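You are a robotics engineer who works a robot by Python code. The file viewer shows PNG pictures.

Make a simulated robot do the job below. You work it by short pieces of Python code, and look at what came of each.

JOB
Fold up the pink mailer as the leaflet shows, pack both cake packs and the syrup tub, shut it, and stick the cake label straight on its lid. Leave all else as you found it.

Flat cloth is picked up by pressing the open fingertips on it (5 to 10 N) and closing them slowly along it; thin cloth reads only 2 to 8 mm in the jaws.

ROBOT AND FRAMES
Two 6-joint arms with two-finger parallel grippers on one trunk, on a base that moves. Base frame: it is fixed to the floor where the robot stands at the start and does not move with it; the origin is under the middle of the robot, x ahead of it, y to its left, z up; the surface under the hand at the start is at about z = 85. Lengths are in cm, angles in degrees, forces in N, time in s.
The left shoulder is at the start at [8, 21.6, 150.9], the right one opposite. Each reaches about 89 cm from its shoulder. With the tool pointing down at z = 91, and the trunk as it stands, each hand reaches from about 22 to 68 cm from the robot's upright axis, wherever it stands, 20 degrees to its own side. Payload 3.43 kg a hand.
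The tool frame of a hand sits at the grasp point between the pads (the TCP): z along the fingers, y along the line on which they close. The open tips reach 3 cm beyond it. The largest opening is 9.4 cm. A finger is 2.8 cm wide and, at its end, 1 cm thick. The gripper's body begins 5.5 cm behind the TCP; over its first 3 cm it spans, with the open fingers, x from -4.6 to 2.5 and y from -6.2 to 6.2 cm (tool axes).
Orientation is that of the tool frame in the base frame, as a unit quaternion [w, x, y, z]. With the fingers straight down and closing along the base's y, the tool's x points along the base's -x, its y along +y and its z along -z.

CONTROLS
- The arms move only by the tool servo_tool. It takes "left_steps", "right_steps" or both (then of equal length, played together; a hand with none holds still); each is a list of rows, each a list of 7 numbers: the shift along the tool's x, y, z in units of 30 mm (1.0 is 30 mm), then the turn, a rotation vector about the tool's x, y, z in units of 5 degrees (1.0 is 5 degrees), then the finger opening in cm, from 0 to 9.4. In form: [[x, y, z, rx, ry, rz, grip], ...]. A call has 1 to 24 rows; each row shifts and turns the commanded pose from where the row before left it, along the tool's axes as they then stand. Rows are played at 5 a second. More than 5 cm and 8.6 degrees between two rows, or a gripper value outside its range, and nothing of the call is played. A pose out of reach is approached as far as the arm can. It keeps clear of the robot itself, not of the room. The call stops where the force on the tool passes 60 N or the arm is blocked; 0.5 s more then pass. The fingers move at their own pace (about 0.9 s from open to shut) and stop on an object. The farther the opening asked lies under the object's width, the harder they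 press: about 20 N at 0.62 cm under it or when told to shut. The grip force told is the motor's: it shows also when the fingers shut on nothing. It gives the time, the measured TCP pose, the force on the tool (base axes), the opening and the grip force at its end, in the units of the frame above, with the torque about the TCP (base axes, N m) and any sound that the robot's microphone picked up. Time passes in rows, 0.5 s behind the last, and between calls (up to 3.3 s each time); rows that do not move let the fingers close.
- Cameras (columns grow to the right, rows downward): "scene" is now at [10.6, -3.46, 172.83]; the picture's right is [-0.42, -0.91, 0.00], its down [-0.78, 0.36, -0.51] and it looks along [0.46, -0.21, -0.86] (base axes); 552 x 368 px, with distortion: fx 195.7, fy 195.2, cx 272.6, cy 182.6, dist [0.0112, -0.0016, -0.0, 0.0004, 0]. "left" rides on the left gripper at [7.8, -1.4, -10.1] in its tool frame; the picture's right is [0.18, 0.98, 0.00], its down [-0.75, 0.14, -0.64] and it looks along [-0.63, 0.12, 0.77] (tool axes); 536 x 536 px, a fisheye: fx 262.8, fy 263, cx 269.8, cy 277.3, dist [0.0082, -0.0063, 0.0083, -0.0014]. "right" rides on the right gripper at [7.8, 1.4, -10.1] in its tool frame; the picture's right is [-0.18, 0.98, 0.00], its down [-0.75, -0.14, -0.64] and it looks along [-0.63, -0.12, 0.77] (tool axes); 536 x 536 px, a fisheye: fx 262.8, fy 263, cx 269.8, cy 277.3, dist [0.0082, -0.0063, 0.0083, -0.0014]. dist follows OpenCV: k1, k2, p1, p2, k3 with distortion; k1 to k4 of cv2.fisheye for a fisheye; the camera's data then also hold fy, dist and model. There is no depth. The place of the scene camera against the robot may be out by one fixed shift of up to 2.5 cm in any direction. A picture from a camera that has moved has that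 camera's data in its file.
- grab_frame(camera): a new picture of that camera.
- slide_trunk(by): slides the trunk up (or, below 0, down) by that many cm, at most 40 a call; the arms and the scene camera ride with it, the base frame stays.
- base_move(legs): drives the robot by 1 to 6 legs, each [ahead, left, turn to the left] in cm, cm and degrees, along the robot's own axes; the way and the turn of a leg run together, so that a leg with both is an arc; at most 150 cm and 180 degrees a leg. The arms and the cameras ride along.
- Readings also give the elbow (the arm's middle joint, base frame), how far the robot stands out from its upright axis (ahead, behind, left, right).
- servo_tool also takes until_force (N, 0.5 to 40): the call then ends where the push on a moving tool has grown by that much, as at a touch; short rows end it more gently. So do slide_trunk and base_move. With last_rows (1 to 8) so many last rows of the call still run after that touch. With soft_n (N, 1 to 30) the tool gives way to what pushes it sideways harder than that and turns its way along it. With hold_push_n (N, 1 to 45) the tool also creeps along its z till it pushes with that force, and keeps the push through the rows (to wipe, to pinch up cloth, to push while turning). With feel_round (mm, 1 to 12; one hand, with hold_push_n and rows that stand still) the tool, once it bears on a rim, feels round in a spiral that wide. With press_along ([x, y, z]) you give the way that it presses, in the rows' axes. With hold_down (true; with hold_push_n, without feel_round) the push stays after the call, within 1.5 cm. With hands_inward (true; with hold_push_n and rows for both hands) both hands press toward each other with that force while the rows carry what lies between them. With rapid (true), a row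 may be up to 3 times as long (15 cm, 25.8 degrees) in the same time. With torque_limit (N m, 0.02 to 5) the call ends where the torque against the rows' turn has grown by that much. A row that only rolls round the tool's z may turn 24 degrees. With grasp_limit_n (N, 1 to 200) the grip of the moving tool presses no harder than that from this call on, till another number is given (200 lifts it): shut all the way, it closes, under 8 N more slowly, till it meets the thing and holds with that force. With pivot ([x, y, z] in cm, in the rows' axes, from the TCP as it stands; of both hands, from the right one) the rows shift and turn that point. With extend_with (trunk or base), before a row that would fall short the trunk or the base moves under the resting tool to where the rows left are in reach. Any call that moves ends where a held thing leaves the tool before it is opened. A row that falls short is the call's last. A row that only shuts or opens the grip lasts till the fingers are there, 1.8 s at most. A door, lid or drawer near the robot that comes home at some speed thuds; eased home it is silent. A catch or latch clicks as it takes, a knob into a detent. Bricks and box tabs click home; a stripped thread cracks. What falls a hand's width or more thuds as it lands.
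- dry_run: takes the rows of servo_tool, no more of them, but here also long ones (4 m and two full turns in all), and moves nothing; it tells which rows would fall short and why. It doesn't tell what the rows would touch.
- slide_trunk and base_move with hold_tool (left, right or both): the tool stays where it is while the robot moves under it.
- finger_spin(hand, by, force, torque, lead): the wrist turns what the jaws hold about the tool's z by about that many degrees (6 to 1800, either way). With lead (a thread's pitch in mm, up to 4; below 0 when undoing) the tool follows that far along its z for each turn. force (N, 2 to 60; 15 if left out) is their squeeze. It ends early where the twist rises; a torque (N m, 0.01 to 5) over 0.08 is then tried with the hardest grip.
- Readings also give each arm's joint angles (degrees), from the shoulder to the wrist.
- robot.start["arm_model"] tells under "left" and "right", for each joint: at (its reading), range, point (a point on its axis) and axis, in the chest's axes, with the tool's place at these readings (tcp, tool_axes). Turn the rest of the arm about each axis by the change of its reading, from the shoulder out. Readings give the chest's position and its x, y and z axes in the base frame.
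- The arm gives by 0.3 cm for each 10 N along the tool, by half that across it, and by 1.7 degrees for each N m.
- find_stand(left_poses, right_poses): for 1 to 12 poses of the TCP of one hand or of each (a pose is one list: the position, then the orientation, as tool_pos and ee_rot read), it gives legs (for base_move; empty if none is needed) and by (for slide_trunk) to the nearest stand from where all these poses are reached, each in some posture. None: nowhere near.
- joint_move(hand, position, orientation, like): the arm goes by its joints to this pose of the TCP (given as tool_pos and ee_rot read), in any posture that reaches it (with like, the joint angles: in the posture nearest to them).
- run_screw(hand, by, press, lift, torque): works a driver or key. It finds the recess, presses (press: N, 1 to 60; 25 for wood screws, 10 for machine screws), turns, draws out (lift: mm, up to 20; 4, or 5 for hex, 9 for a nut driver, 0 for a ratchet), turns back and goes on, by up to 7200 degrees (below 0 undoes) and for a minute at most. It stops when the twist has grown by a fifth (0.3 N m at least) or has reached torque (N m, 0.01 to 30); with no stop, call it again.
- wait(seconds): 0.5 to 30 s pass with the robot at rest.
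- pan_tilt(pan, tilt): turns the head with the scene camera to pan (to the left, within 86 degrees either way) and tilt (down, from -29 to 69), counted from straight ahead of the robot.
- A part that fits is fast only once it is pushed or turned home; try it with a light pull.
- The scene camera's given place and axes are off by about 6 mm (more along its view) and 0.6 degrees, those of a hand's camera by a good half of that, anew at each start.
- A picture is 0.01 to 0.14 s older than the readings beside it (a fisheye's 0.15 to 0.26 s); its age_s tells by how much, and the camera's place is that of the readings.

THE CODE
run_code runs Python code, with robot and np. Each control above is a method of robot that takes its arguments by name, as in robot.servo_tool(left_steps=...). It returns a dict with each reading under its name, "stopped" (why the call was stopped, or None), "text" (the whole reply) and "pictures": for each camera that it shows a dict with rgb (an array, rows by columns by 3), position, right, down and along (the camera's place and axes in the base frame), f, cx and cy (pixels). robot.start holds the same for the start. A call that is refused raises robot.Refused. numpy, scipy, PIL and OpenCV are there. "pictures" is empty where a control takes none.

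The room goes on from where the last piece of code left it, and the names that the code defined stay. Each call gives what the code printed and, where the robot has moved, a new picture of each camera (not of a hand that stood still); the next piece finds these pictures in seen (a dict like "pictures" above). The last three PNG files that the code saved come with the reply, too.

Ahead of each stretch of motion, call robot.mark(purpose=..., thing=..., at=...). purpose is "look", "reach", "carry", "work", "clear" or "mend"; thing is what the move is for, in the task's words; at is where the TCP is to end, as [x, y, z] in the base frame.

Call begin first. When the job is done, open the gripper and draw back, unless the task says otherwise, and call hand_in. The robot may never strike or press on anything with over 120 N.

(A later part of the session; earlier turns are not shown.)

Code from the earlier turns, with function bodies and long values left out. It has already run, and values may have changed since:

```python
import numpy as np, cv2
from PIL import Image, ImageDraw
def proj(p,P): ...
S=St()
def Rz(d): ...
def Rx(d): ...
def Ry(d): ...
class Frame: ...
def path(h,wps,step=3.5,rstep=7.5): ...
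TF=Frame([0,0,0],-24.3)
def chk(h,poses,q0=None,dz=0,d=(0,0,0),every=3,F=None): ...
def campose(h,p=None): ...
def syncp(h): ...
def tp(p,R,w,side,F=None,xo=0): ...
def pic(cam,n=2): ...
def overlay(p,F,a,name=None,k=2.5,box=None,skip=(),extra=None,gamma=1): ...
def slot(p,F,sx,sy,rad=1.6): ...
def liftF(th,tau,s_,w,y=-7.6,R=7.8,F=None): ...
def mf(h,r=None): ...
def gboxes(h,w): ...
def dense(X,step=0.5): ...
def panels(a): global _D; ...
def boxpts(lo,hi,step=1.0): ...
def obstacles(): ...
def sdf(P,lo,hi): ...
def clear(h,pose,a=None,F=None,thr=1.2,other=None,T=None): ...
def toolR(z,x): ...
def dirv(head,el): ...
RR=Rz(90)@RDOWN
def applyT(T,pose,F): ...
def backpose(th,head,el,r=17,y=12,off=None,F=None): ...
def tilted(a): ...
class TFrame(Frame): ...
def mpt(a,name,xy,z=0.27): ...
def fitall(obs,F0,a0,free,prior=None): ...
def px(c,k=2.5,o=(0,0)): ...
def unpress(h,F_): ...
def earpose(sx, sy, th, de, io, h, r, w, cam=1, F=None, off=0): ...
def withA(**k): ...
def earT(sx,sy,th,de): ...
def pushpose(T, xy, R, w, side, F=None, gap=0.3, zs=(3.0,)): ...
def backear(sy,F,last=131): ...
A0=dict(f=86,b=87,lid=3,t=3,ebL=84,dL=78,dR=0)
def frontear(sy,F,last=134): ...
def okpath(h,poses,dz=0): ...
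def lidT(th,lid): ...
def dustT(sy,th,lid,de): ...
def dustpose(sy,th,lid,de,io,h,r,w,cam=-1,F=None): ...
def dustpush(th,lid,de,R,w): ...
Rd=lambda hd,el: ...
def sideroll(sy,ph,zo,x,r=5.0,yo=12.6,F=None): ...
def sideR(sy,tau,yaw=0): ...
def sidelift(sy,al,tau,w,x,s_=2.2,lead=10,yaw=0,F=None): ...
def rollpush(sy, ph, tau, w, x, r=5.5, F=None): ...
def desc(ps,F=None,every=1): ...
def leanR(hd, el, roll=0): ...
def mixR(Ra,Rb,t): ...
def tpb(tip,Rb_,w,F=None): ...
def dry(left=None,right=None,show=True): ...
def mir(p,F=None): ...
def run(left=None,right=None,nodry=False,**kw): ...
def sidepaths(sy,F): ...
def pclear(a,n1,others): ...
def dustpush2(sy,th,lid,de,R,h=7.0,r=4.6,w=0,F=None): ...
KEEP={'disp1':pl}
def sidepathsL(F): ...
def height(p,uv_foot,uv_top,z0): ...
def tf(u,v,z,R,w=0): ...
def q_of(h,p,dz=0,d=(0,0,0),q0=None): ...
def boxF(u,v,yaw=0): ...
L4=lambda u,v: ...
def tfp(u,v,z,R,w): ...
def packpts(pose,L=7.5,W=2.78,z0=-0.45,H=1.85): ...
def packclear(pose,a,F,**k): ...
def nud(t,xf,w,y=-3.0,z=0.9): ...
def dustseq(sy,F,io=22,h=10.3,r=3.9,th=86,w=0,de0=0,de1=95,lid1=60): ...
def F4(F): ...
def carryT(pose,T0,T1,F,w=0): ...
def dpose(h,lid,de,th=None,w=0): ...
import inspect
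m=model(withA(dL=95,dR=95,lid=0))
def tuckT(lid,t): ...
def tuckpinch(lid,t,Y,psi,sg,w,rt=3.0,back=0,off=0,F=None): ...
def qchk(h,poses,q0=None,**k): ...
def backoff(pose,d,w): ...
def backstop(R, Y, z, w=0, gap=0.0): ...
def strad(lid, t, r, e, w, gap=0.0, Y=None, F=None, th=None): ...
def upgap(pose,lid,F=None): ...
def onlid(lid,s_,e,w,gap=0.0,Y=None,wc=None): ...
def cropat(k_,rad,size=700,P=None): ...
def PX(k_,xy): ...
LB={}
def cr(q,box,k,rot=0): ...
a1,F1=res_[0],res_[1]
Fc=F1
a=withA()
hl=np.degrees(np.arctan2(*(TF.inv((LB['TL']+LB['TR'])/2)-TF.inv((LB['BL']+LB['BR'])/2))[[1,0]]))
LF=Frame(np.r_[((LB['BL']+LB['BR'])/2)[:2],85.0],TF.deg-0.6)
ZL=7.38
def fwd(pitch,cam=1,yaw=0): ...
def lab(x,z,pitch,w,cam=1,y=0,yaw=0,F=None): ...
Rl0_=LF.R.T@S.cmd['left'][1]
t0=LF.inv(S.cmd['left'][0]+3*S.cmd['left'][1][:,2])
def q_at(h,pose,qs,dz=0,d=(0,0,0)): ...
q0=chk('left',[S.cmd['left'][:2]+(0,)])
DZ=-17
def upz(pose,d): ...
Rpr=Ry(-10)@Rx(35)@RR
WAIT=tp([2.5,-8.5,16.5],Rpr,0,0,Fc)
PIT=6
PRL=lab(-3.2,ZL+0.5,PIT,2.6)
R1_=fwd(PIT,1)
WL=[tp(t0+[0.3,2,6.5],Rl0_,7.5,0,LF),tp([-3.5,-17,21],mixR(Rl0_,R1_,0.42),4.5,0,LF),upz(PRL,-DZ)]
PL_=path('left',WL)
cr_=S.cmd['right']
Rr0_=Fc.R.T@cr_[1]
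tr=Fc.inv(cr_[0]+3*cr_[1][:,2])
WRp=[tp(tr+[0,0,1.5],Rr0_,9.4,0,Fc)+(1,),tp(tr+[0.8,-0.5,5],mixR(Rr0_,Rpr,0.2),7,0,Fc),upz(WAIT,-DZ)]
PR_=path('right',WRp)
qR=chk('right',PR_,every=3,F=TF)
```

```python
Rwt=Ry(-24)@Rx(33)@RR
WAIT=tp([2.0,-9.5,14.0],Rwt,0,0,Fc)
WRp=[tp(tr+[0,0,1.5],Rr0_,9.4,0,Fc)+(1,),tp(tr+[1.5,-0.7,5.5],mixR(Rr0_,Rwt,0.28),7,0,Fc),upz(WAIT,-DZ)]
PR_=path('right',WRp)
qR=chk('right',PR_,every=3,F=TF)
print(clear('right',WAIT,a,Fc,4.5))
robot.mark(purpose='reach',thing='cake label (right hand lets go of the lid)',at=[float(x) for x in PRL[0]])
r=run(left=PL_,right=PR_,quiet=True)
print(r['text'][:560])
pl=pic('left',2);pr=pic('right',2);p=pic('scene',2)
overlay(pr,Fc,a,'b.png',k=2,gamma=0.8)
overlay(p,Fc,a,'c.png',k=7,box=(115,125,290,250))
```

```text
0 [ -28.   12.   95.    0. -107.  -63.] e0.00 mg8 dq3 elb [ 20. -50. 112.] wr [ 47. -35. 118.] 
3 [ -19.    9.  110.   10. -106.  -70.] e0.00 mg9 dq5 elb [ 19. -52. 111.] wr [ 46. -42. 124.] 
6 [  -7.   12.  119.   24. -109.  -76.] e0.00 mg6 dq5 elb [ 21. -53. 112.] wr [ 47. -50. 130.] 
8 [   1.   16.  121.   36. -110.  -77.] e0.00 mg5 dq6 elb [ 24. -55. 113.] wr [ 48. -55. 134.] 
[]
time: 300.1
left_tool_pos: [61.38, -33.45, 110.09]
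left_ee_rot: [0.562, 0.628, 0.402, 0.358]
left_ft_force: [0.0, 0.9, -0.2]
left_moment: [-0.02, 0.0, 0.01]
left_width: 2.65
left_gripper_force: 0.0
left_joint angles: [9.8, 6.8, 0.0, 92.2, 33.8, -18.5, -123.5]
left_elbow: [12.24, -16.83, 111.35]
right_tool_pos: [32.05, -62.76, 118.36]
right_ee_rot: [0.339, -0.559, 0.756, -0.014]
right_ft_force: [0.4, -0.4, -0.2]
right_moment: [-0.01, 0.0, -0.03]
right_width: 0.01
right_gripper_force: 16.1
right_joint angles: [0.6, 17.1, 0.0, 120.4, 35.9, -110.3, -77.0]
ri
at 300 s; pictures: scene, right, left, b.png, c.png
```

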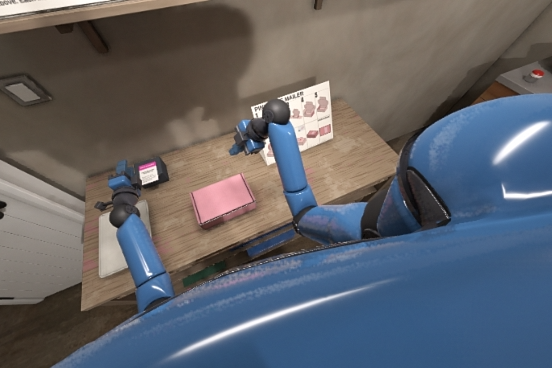

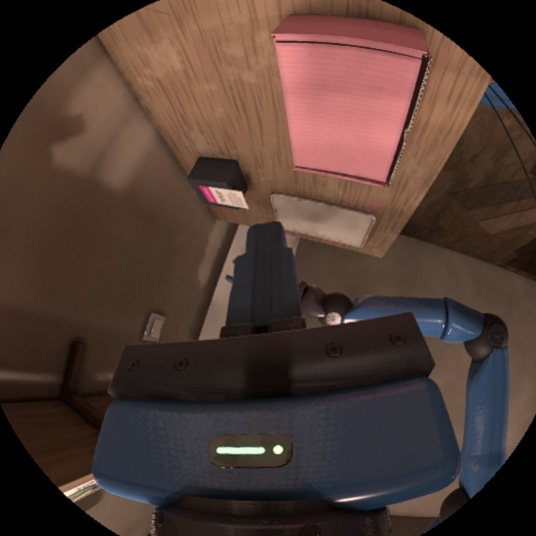

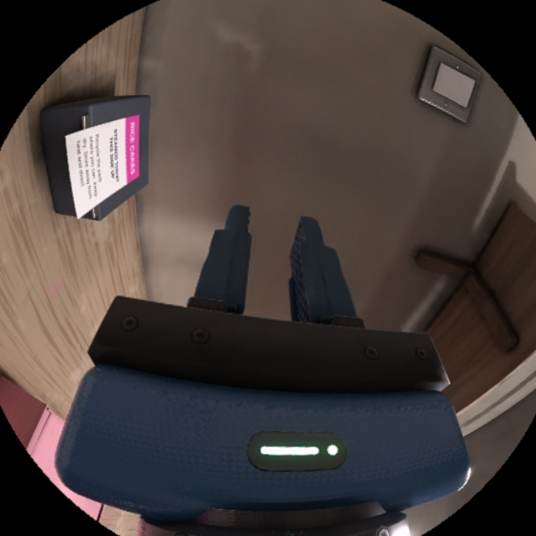

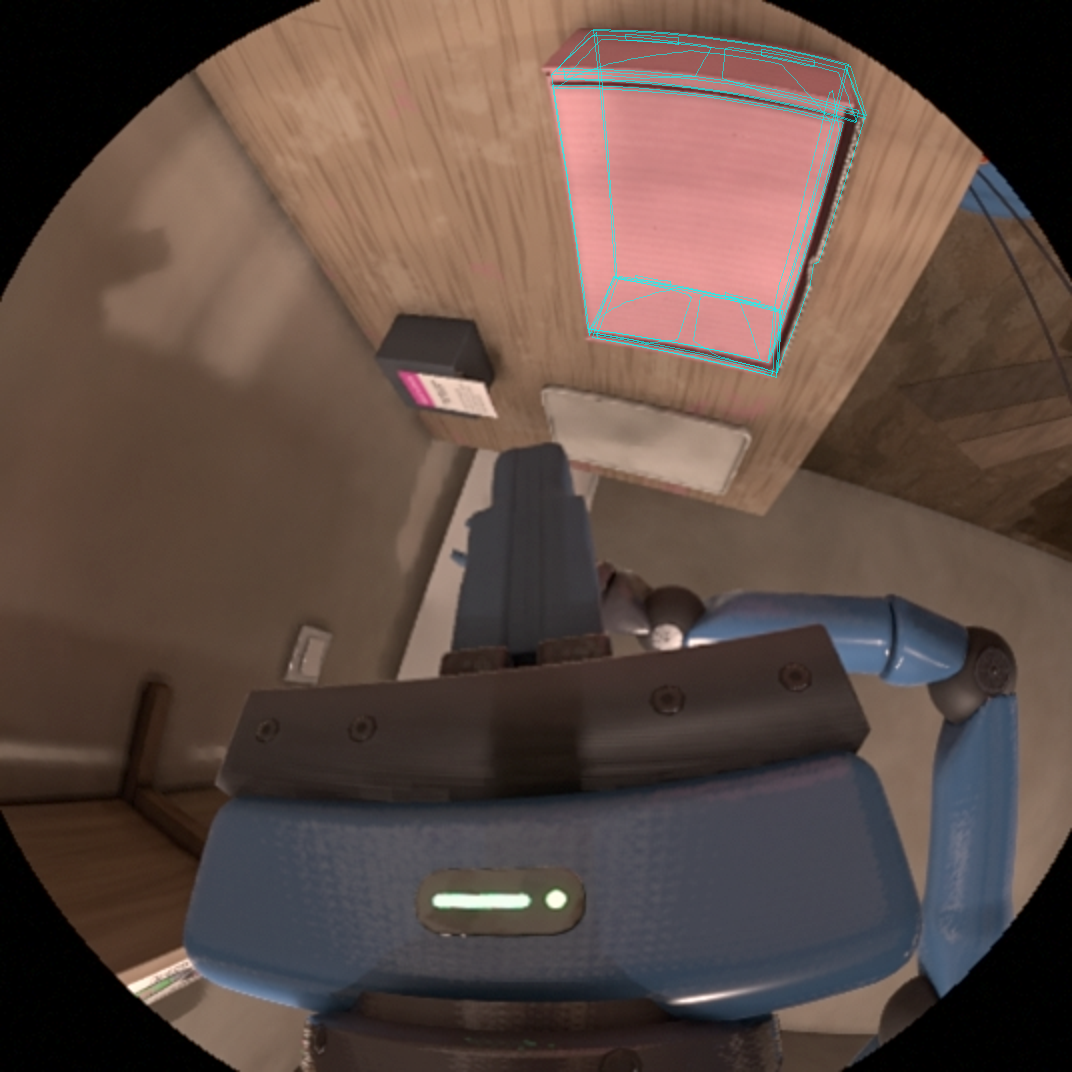

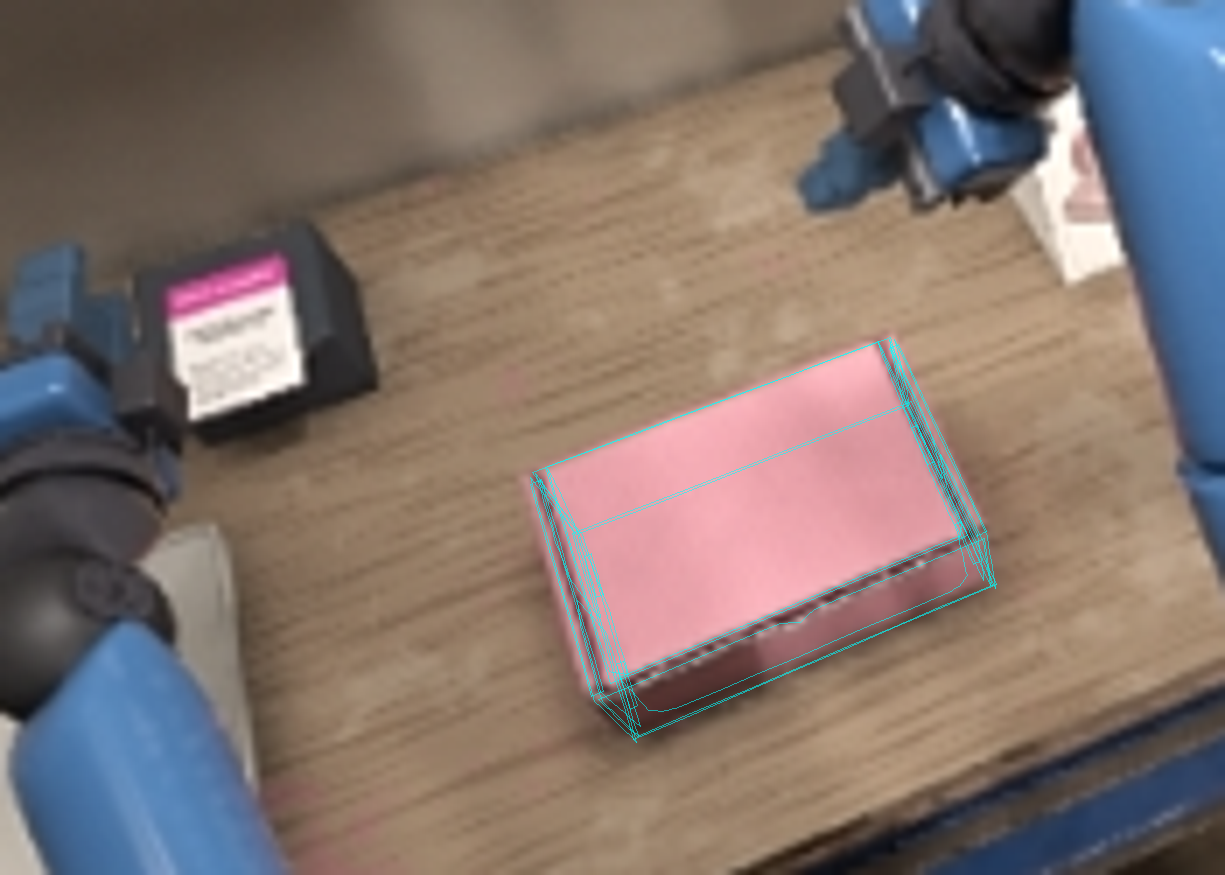

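```python
KEEP['hiL']=pl;KEEP['hiR']=pr;KEEP['hiS']=p
def marks(q,pts,box,k,name,gamma=0.8):
    im=Image.fromarray((255*(q['rgb']/255.)**gamma).astype('uint8')).crop(box);im=im.resize((int(im.width*k),int(im.height*k)),Image.BICUBIC);d=ImageDraw.Draw(im)
    for n_,P_ in pts.items():
        u=(np.array(proj(q,P_)).ravel()-box[:2]+0.5)*k;d.line([u[0]-6,u[1],u[0]+6,u[1]],fill=(0,255,0));d.line([u[0],u[1]-6,u[0],u[1]+6],fill=(0,255,0));d.text((u[0]+5,u[1]+5),n_,fill=(0,255,0))
    im.save(name)
marks(pl,LB,(30,85,165,230),7,'a.png')
Image.fromarray((255*(pr['rgb']/255.)**0.8).astype('uint8')).crop((262,5,442,200)).resize((1080,1170),Image.BICUBIC).save('b.png')
```

```text
at 300 s; pictures: a.png, b.png
```

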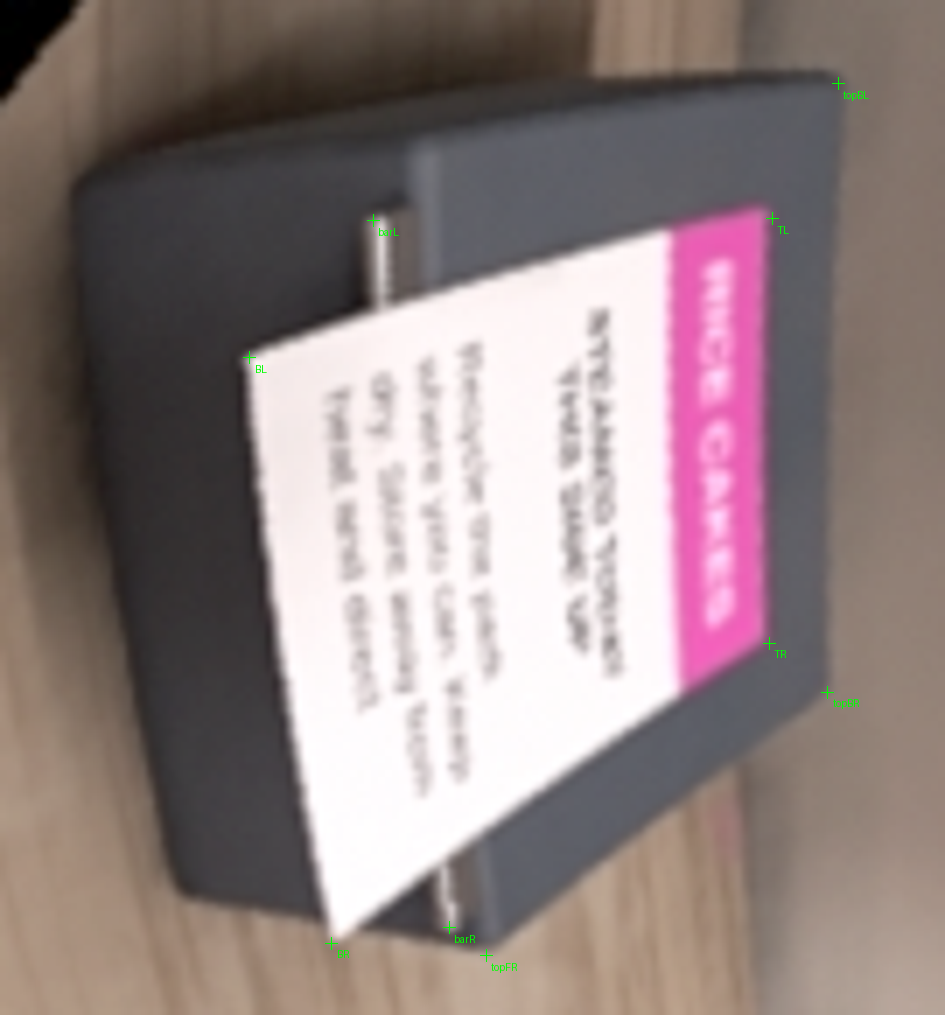

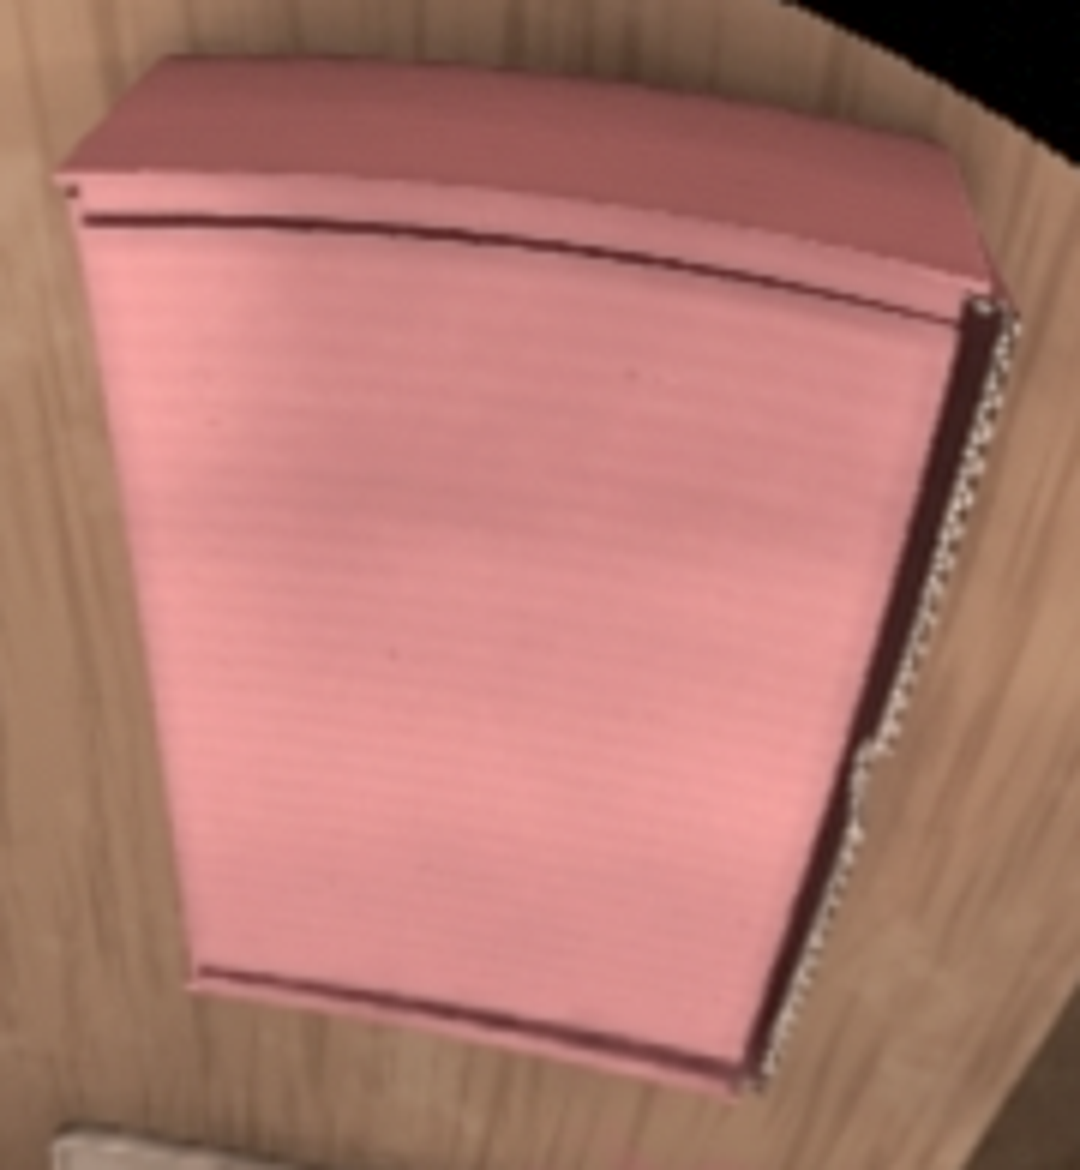

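```python
robot.mark(purpose='reach',thing='cake label',at=[float(x) for x in PRL[0]])
r=robot.slide_trunk(by=-17)
S.r=r;syncp('left');syncp('right')
print(r['stopped'],r['text'][:1100])
pl=pic('left',2);pr=pic('right',2);p=pic('scene',2)
print(LF.inv(campose('left')[0]+3*campose('left')[1][:,2]),(LF.R.T@campose('left')[1]).T.round(3))
marks(pl,LB,(150,60,400,310),4.4,'a.png')
overlay(pr,Fc,a,'b.png',k=2,gamma=0.8)
```

```text
None time: 302.8
left_tool_pos: [61.3, -33.5, 93.2]
left_ee_rot: [0.562, 0.628, 0.402, 0.358]
left_ft_force: [0.0, 0.0, 0.0]
left_moment: [-0.03, -0.02, -0.02]
left_width: 2.65
left_gripper_force: 0.1
left_joint angles: [9.8, 6.7, 0.0, 92.3, 33.6, -18.6, -123.3]
left_elbow: [11.79, -16.67, 94.39]
right_tool_pos: [32.06, -62.84, 101.27]
right_ee_rot: [0.339, -0.559, 0.756, -0.014]
right_ft_force: [0.6, 0.1, 0.2]
right_moment: [-0.01, -0.02, -0.02]
right_width: 0.01
right_gripper_force: 15.9
right_joint angles: [0.5, 17.2, 0.0, 120.4, 35.9, -110.3, -76.9]
right_elbow: [-0.32, -59.99, 96.26]
trunk travel left (down, up): [-62.9, 21.1]
robot x, y, heading: [-11.52, -31.28, -24.3]
stands out: [70.9, 38.4, 38.7, 37.8]
chest position: [-11.95, -31.07, 129.71]
chest axes: [[0.9101, -0.4143, 0.0], [0.4143, 0.9101, 0.0], [0.0, 0.0, 1.0]]
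head pan, tilt: [-24.5, 59.3]
[-2.83913154 -0.0469514   7.90051969] [[-0.     1.    -0.   ]
 [ 0.113  0.     0.994]
 [ 0.994  0.    -0.113]]
at 303 s; pictures: scene, right, left, a.png, b.png
```

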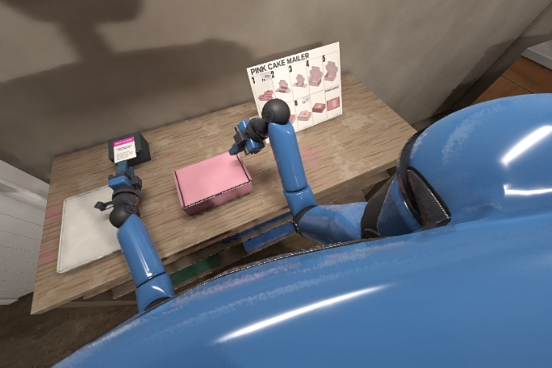

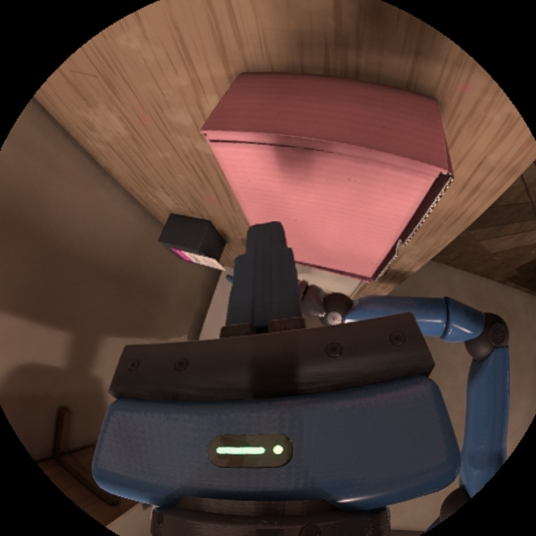

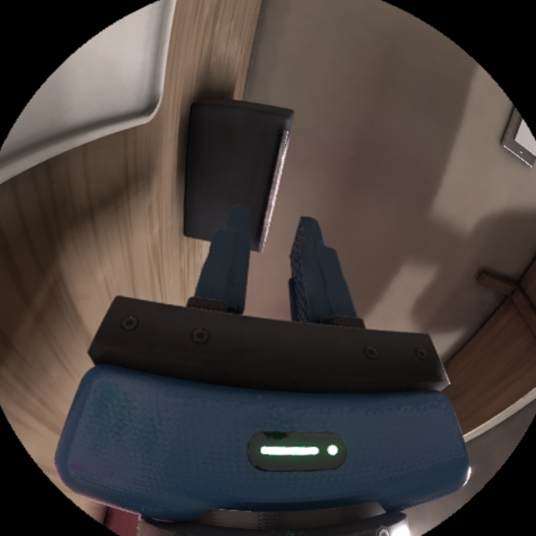

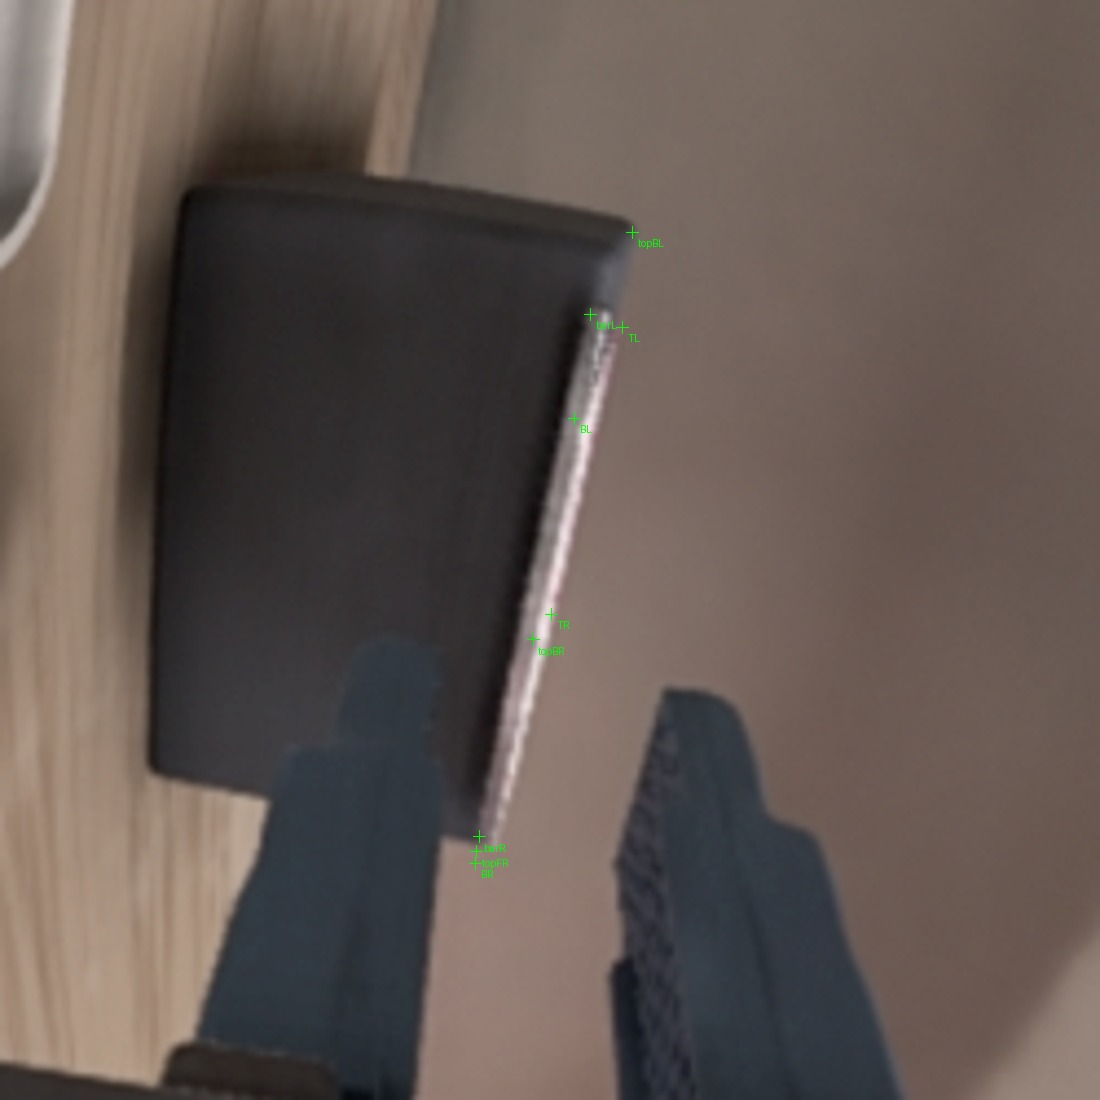

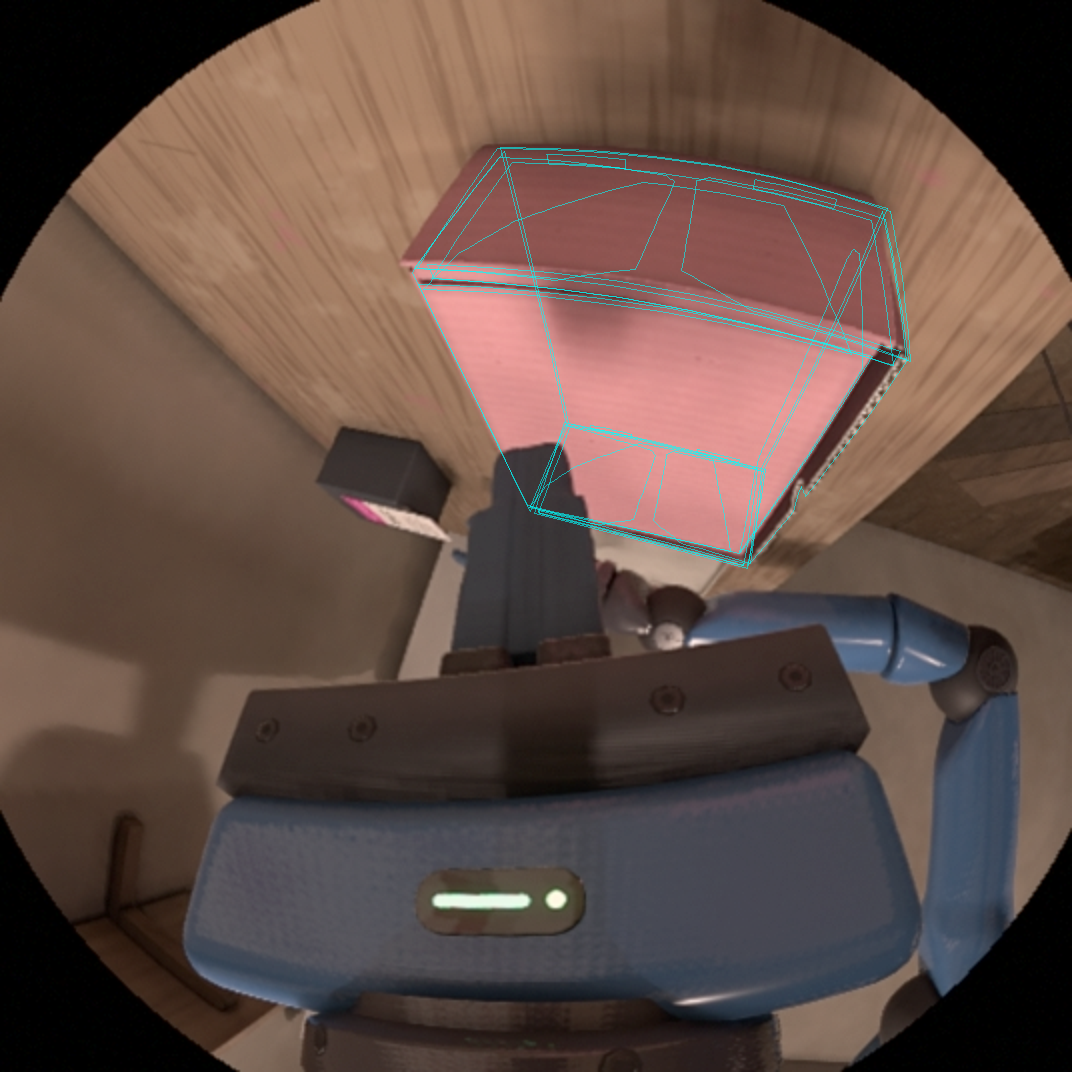

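```python
KEEP['preLab']=pl;KEEP['waitR']=pr
ZL=7.47;PIT=4
P=path('left',[lab(0.0,ZL+0.13,PIT,2.0),lab(1.9,ZL,PIT,1.6)+(2,),lab(1.9,ZL,PIT,0)+(2,)])
chk('left',P,every=2,F=TF)
robot.mark(purpose='reach',thing='cake label (pinch its free end)',at=[float(x) for x in P[-1][0]])
r=run(left=P,quiet=True,grasp_limit_n=200)
print(r['text'][:330])
pl=pic('left',2);p=pic('scene',2)
print(LF.inv(campose('left')[0]+3*campose('left')[1][:,2]),(LF.R.T@campose('left')[1]).T.round(3))
marks(pl,LB,(150,60,400,310),4.4,'a.png')
marks(p,LB,(95,120,165,200),13,'b.png')
```

```text
0 [   9.   11.   84.   46.  -14. -136.] e0.00 mg36 dq13 elb [ 21. -10.  95.] wr [52. -5. 94.] 
2 [   9.   15.   79.   49.  -12. -139.] e0.00 mg33 dq2 elb [ 22. -10.  96.] wr [54. -5. 94.] 
4 [   9.   15.   79.   49.  -12. -139.] e0.00 mg33 dq0 elb [ 22. -10.  96.] wr [54. -5. 94.] 
time: 304.6
left_tool_pos: [65.62, -35.47, 92.96]
left_ee_rot: [0.576, 0.614, 0.393, 0.369]
left_ft_force: [0.6, 0.0, 3.6]
left_mean force: [0.29, -0.06, 3.54]
left_moment: [-0.17, -0.42, 0.01]
left_width: 0.01
left_gripper_force: 19.9
left_joint angles: [8.7, 14.4, 0.0, 79.9, 48.2, -12.0, -138.2]
left_elbow: [16.25, -18.26, 95.
[ 1.9600191  -0.15670928  7.82162273] [[-0.001  1.     0.002]
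 [ 0.067 -0.002  0.998]
 [ 0.998  0.001 -0.067]]
at 305 s; pictures: scene, left, a.png, b.png
```

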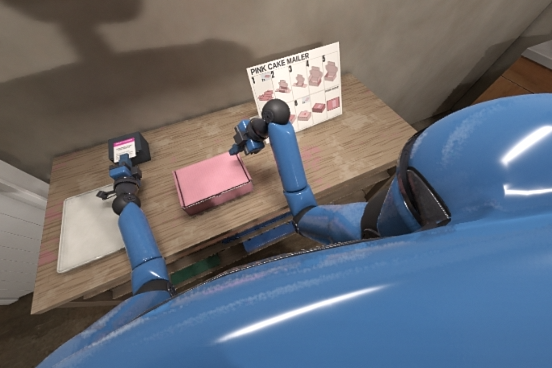

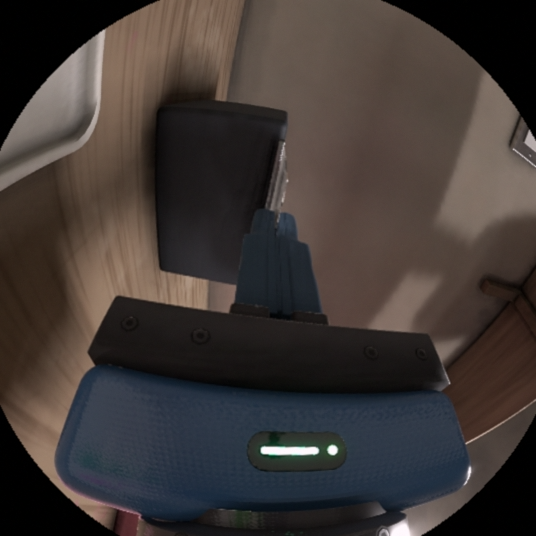

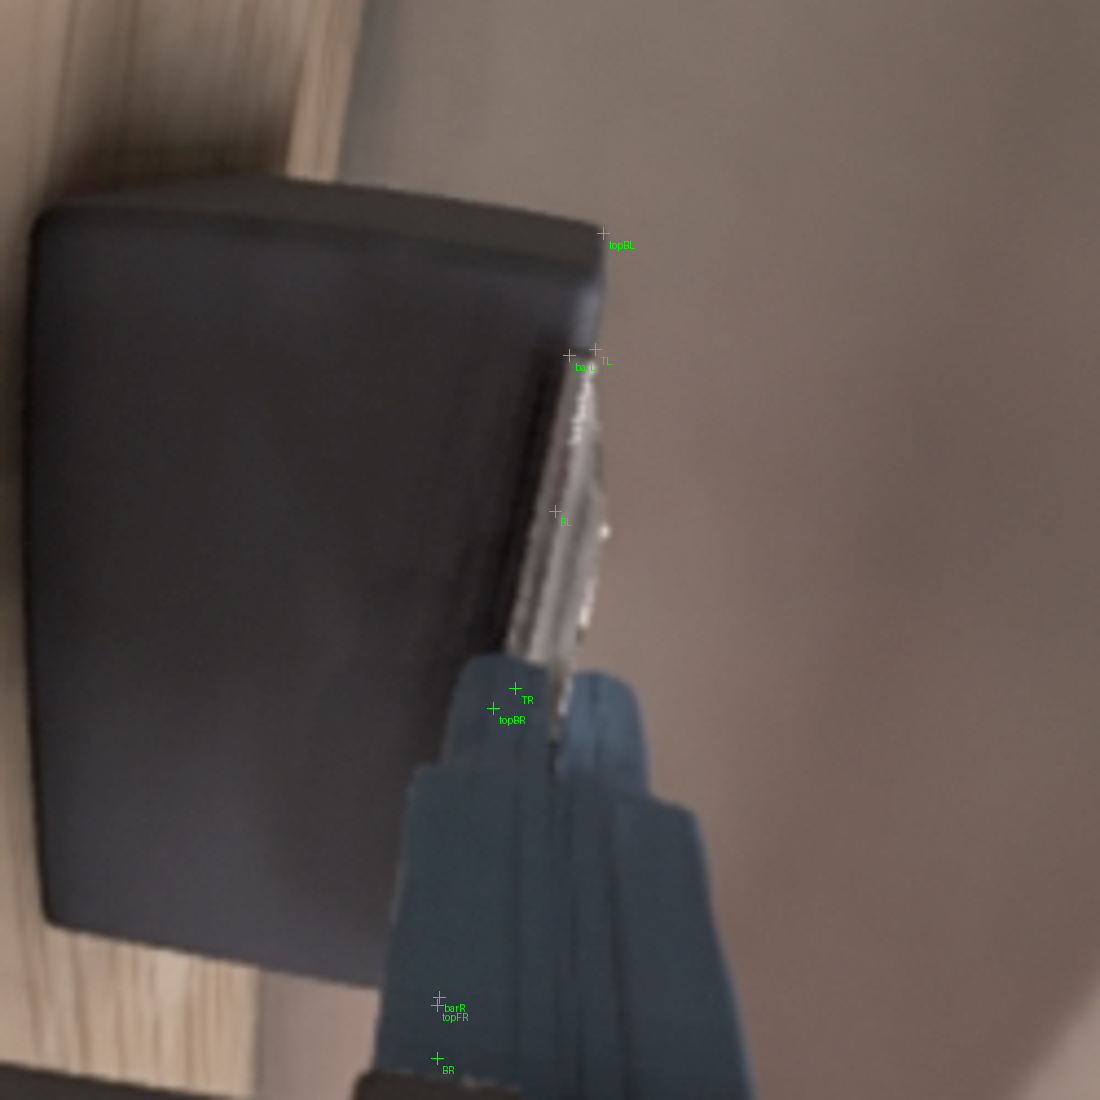

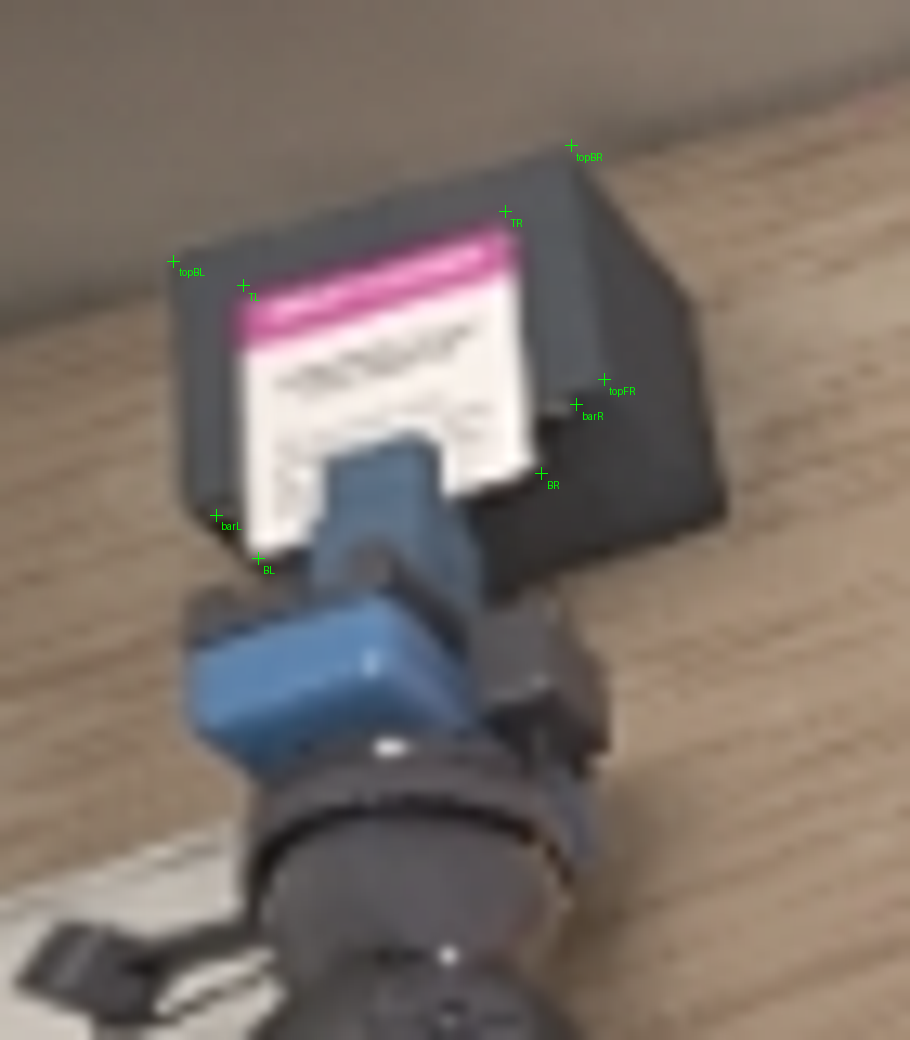

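```python
KEEP['pinL']=pl;KEEP['pinS']=p
HP=campose('left')
P=path('left',[lab(1.3,ZL+1.3,PIT,0),lab(-0.5,ZL+3.2,PIT+1,0)])
robot.mark(purpose='carry',thing='cake label (take it off the dispenser)',at=[float(x) for x in P[-1][0]])
r=run(left=P,until_force=9)
pl=pic('left',2);p=pic('scene',2);pr=pic('right',2)
c=campose('left');print(LF.inv(c[0]+3*c[1][:,2]),(LF.R.T@c[1]).T.round(3))
marks(pl,LB,(120,60,370,310),4.4,'a.png')
marks(p,LB,(95,120,165,200),13,'b.png')
marks(pr,LB,(150,200,260,310),9,'c.png')
```

```text
t 306.7 stopped: None
  left pos [18.18 27.57 10.8 ] z [ 0.99 -0.01 -0.1 ] y [ 0.1  -0.    0.99] F [0.1 0.  0. ] M [0.02 0.01 0.04] w 0.01 gf 19.0 err [-0.18 -0.21 -0.13] 0.8 q [9.2, 10.6, 0.0, 91.5, 28.9, -20.2, -118.3]
  > left joints allow a turn about the tool's z of: [50.0, -290.0]
[-0.61220303 -0.10302747 10.64173615] [[ 0.001  1.    -0.001]
 [ 0.099  0.001  0.995]
 [ 0.995 -0.001 -0.099]]
at 307 s; pictures: scene, left, a.png, b.png, c.png
```

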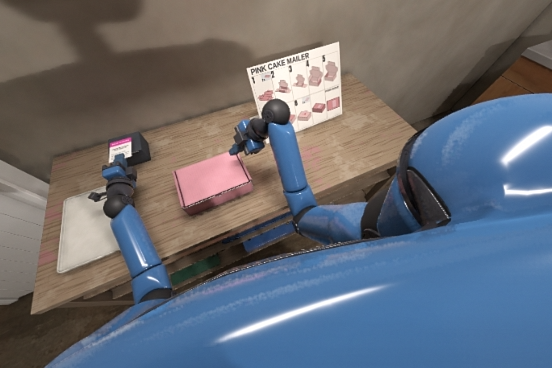

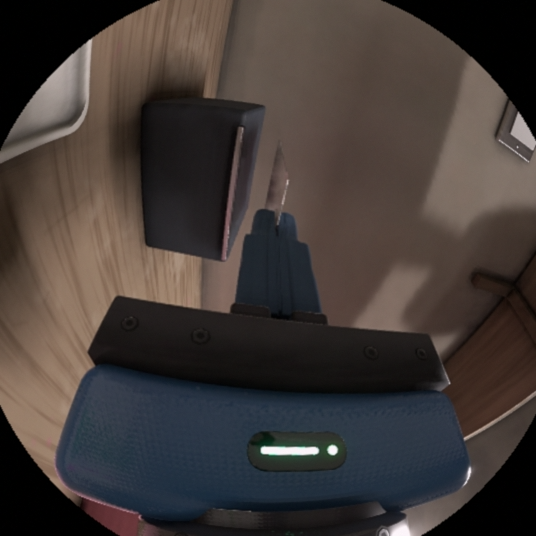

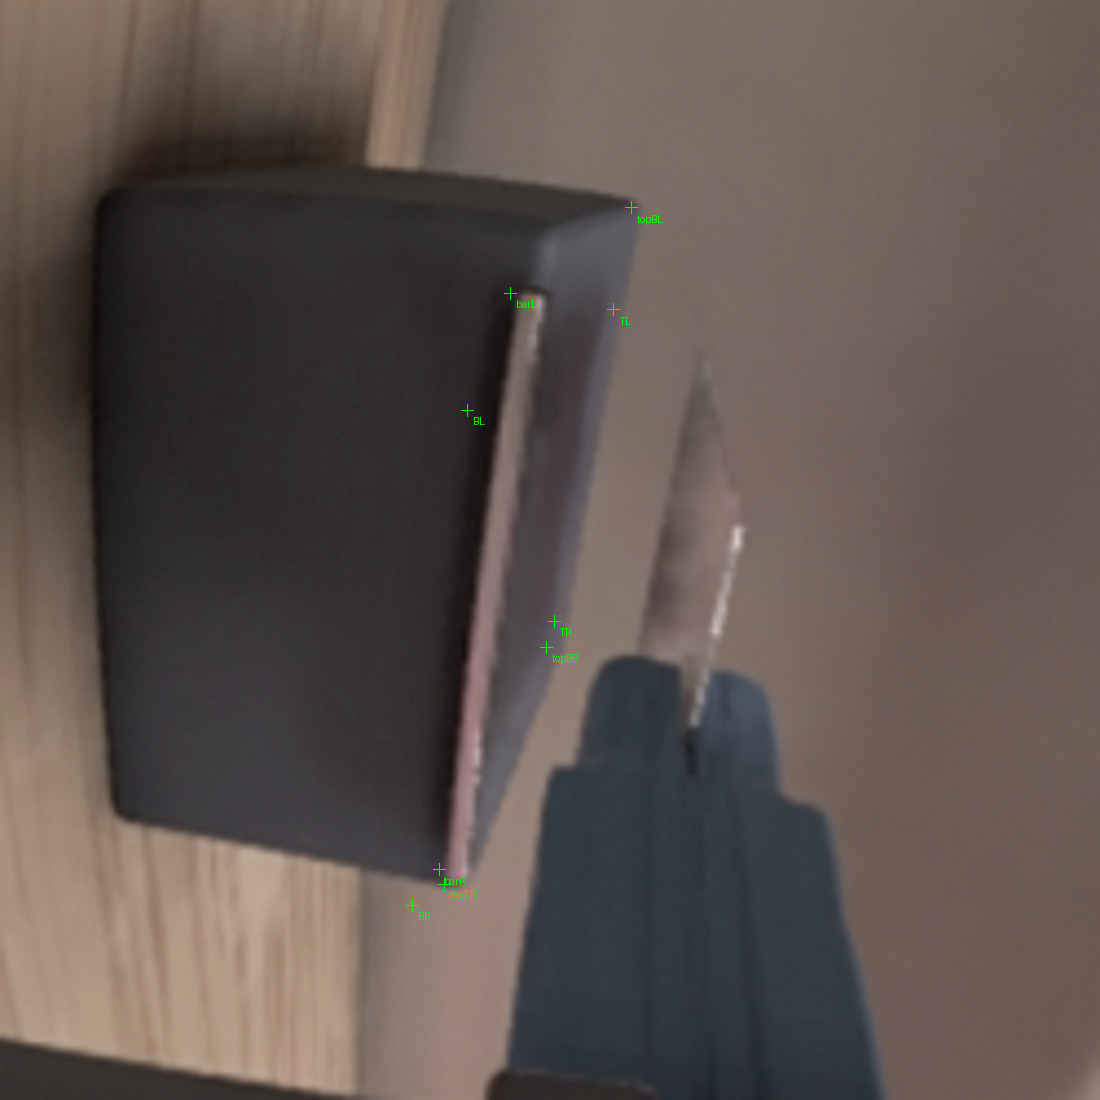

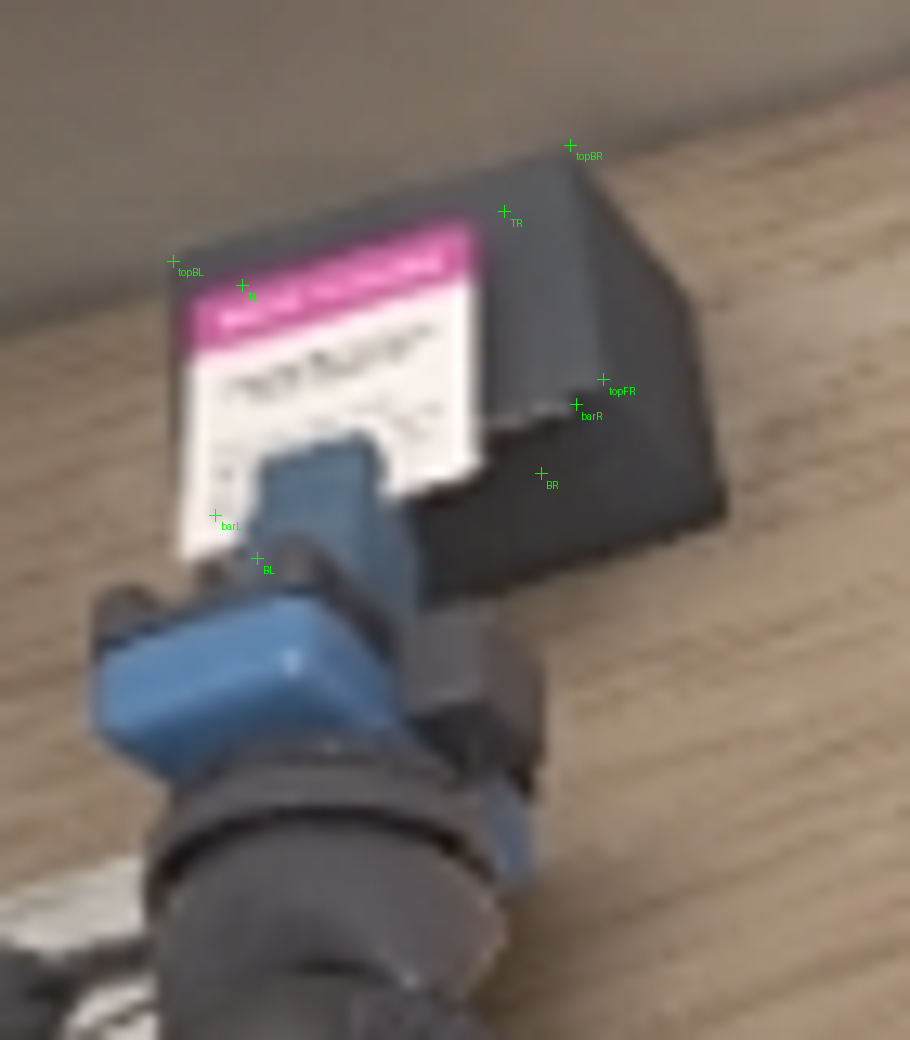

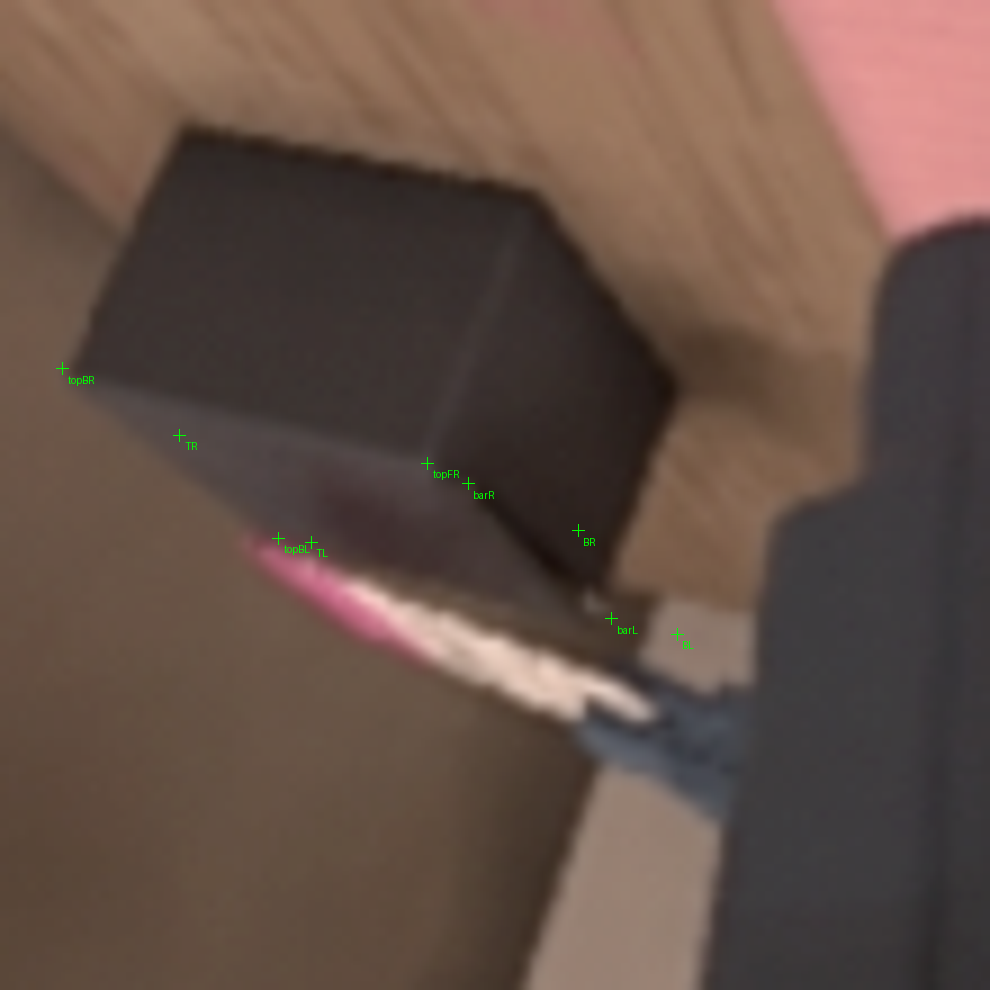

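```python
q=KEEP['hiR'];o=(262,5)
ob=[(q,px((86,226),6,o),'lid',(15.75,-11.15),0.0),(q,px((958,328),6,o),'lid',(31.2,-11.15),0.0),(q,px((742,1057),6,o),'lid',(31.2,11.15),0.0),(q,px((202,964),6,o),'lid',(15.75,11.15),0.0),
(q,px((1012,316),6,o),'f',(-15.6,-11.95),0.13),(q,px((757,1088),6,o),'f',(-15.6,11.95),0.13)]
q=KEEP['waitR']
ob+=[(q,px((420,286),2),'lid',(15.75,-11.15),0.0),(q,px((879,346),2),'lid',(31.2,-11.15),0.0),(q,px((743,552),2),'lid',(31.2,11.15),0.0),(q,px((903,357),2),'f',(-15.6,-11.95),0.13)]
res_=fitall(ob,Fc,withA(lid=95),['x','y','yaw','lid','f'])
a1,F1=res_[0],res_[1]
print(TF.inv(F1.P([0,0,0])),F1.deg-TF.deg,mpt(a1,'lid',(15.75,0),0),mpt(a1,'lid',(31.2,0),0))
overlay(KEEP['waitR'],F1,a1,'a.png',k=4,box=(190,60,470,300),gamma=0.8,skip=[k for k in m if k not in ('lid','f','oR','oL')])
overlay(p,F1,a1,'b.png',k=10,box=(160,140,270,225),skip=[k for k in m if k not in ('lid','f','oR','oL')])
```

```text
{'x': -0.17, 'y': -0.15, 'yaw': 0.24, 'lid': 97.92, 'f': 91.33} res [0.5, 0.2, 1.4, -0.7, 0.3, -1.4, -0.8, -0.4, -0.0, -0.6, -0.4, 0.4, -0.5, 1.1, -0.9, 1.3, 0.5, -1.0, 0.3, -0.3]
[ 53.5896299  -33.08113538  85.        ] 0.3910876183700722 [8.34697272 0.         8.17336698] [-7.07392894  0.          7.22558424]
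at 307 s; pictures: a.png, b.png
```

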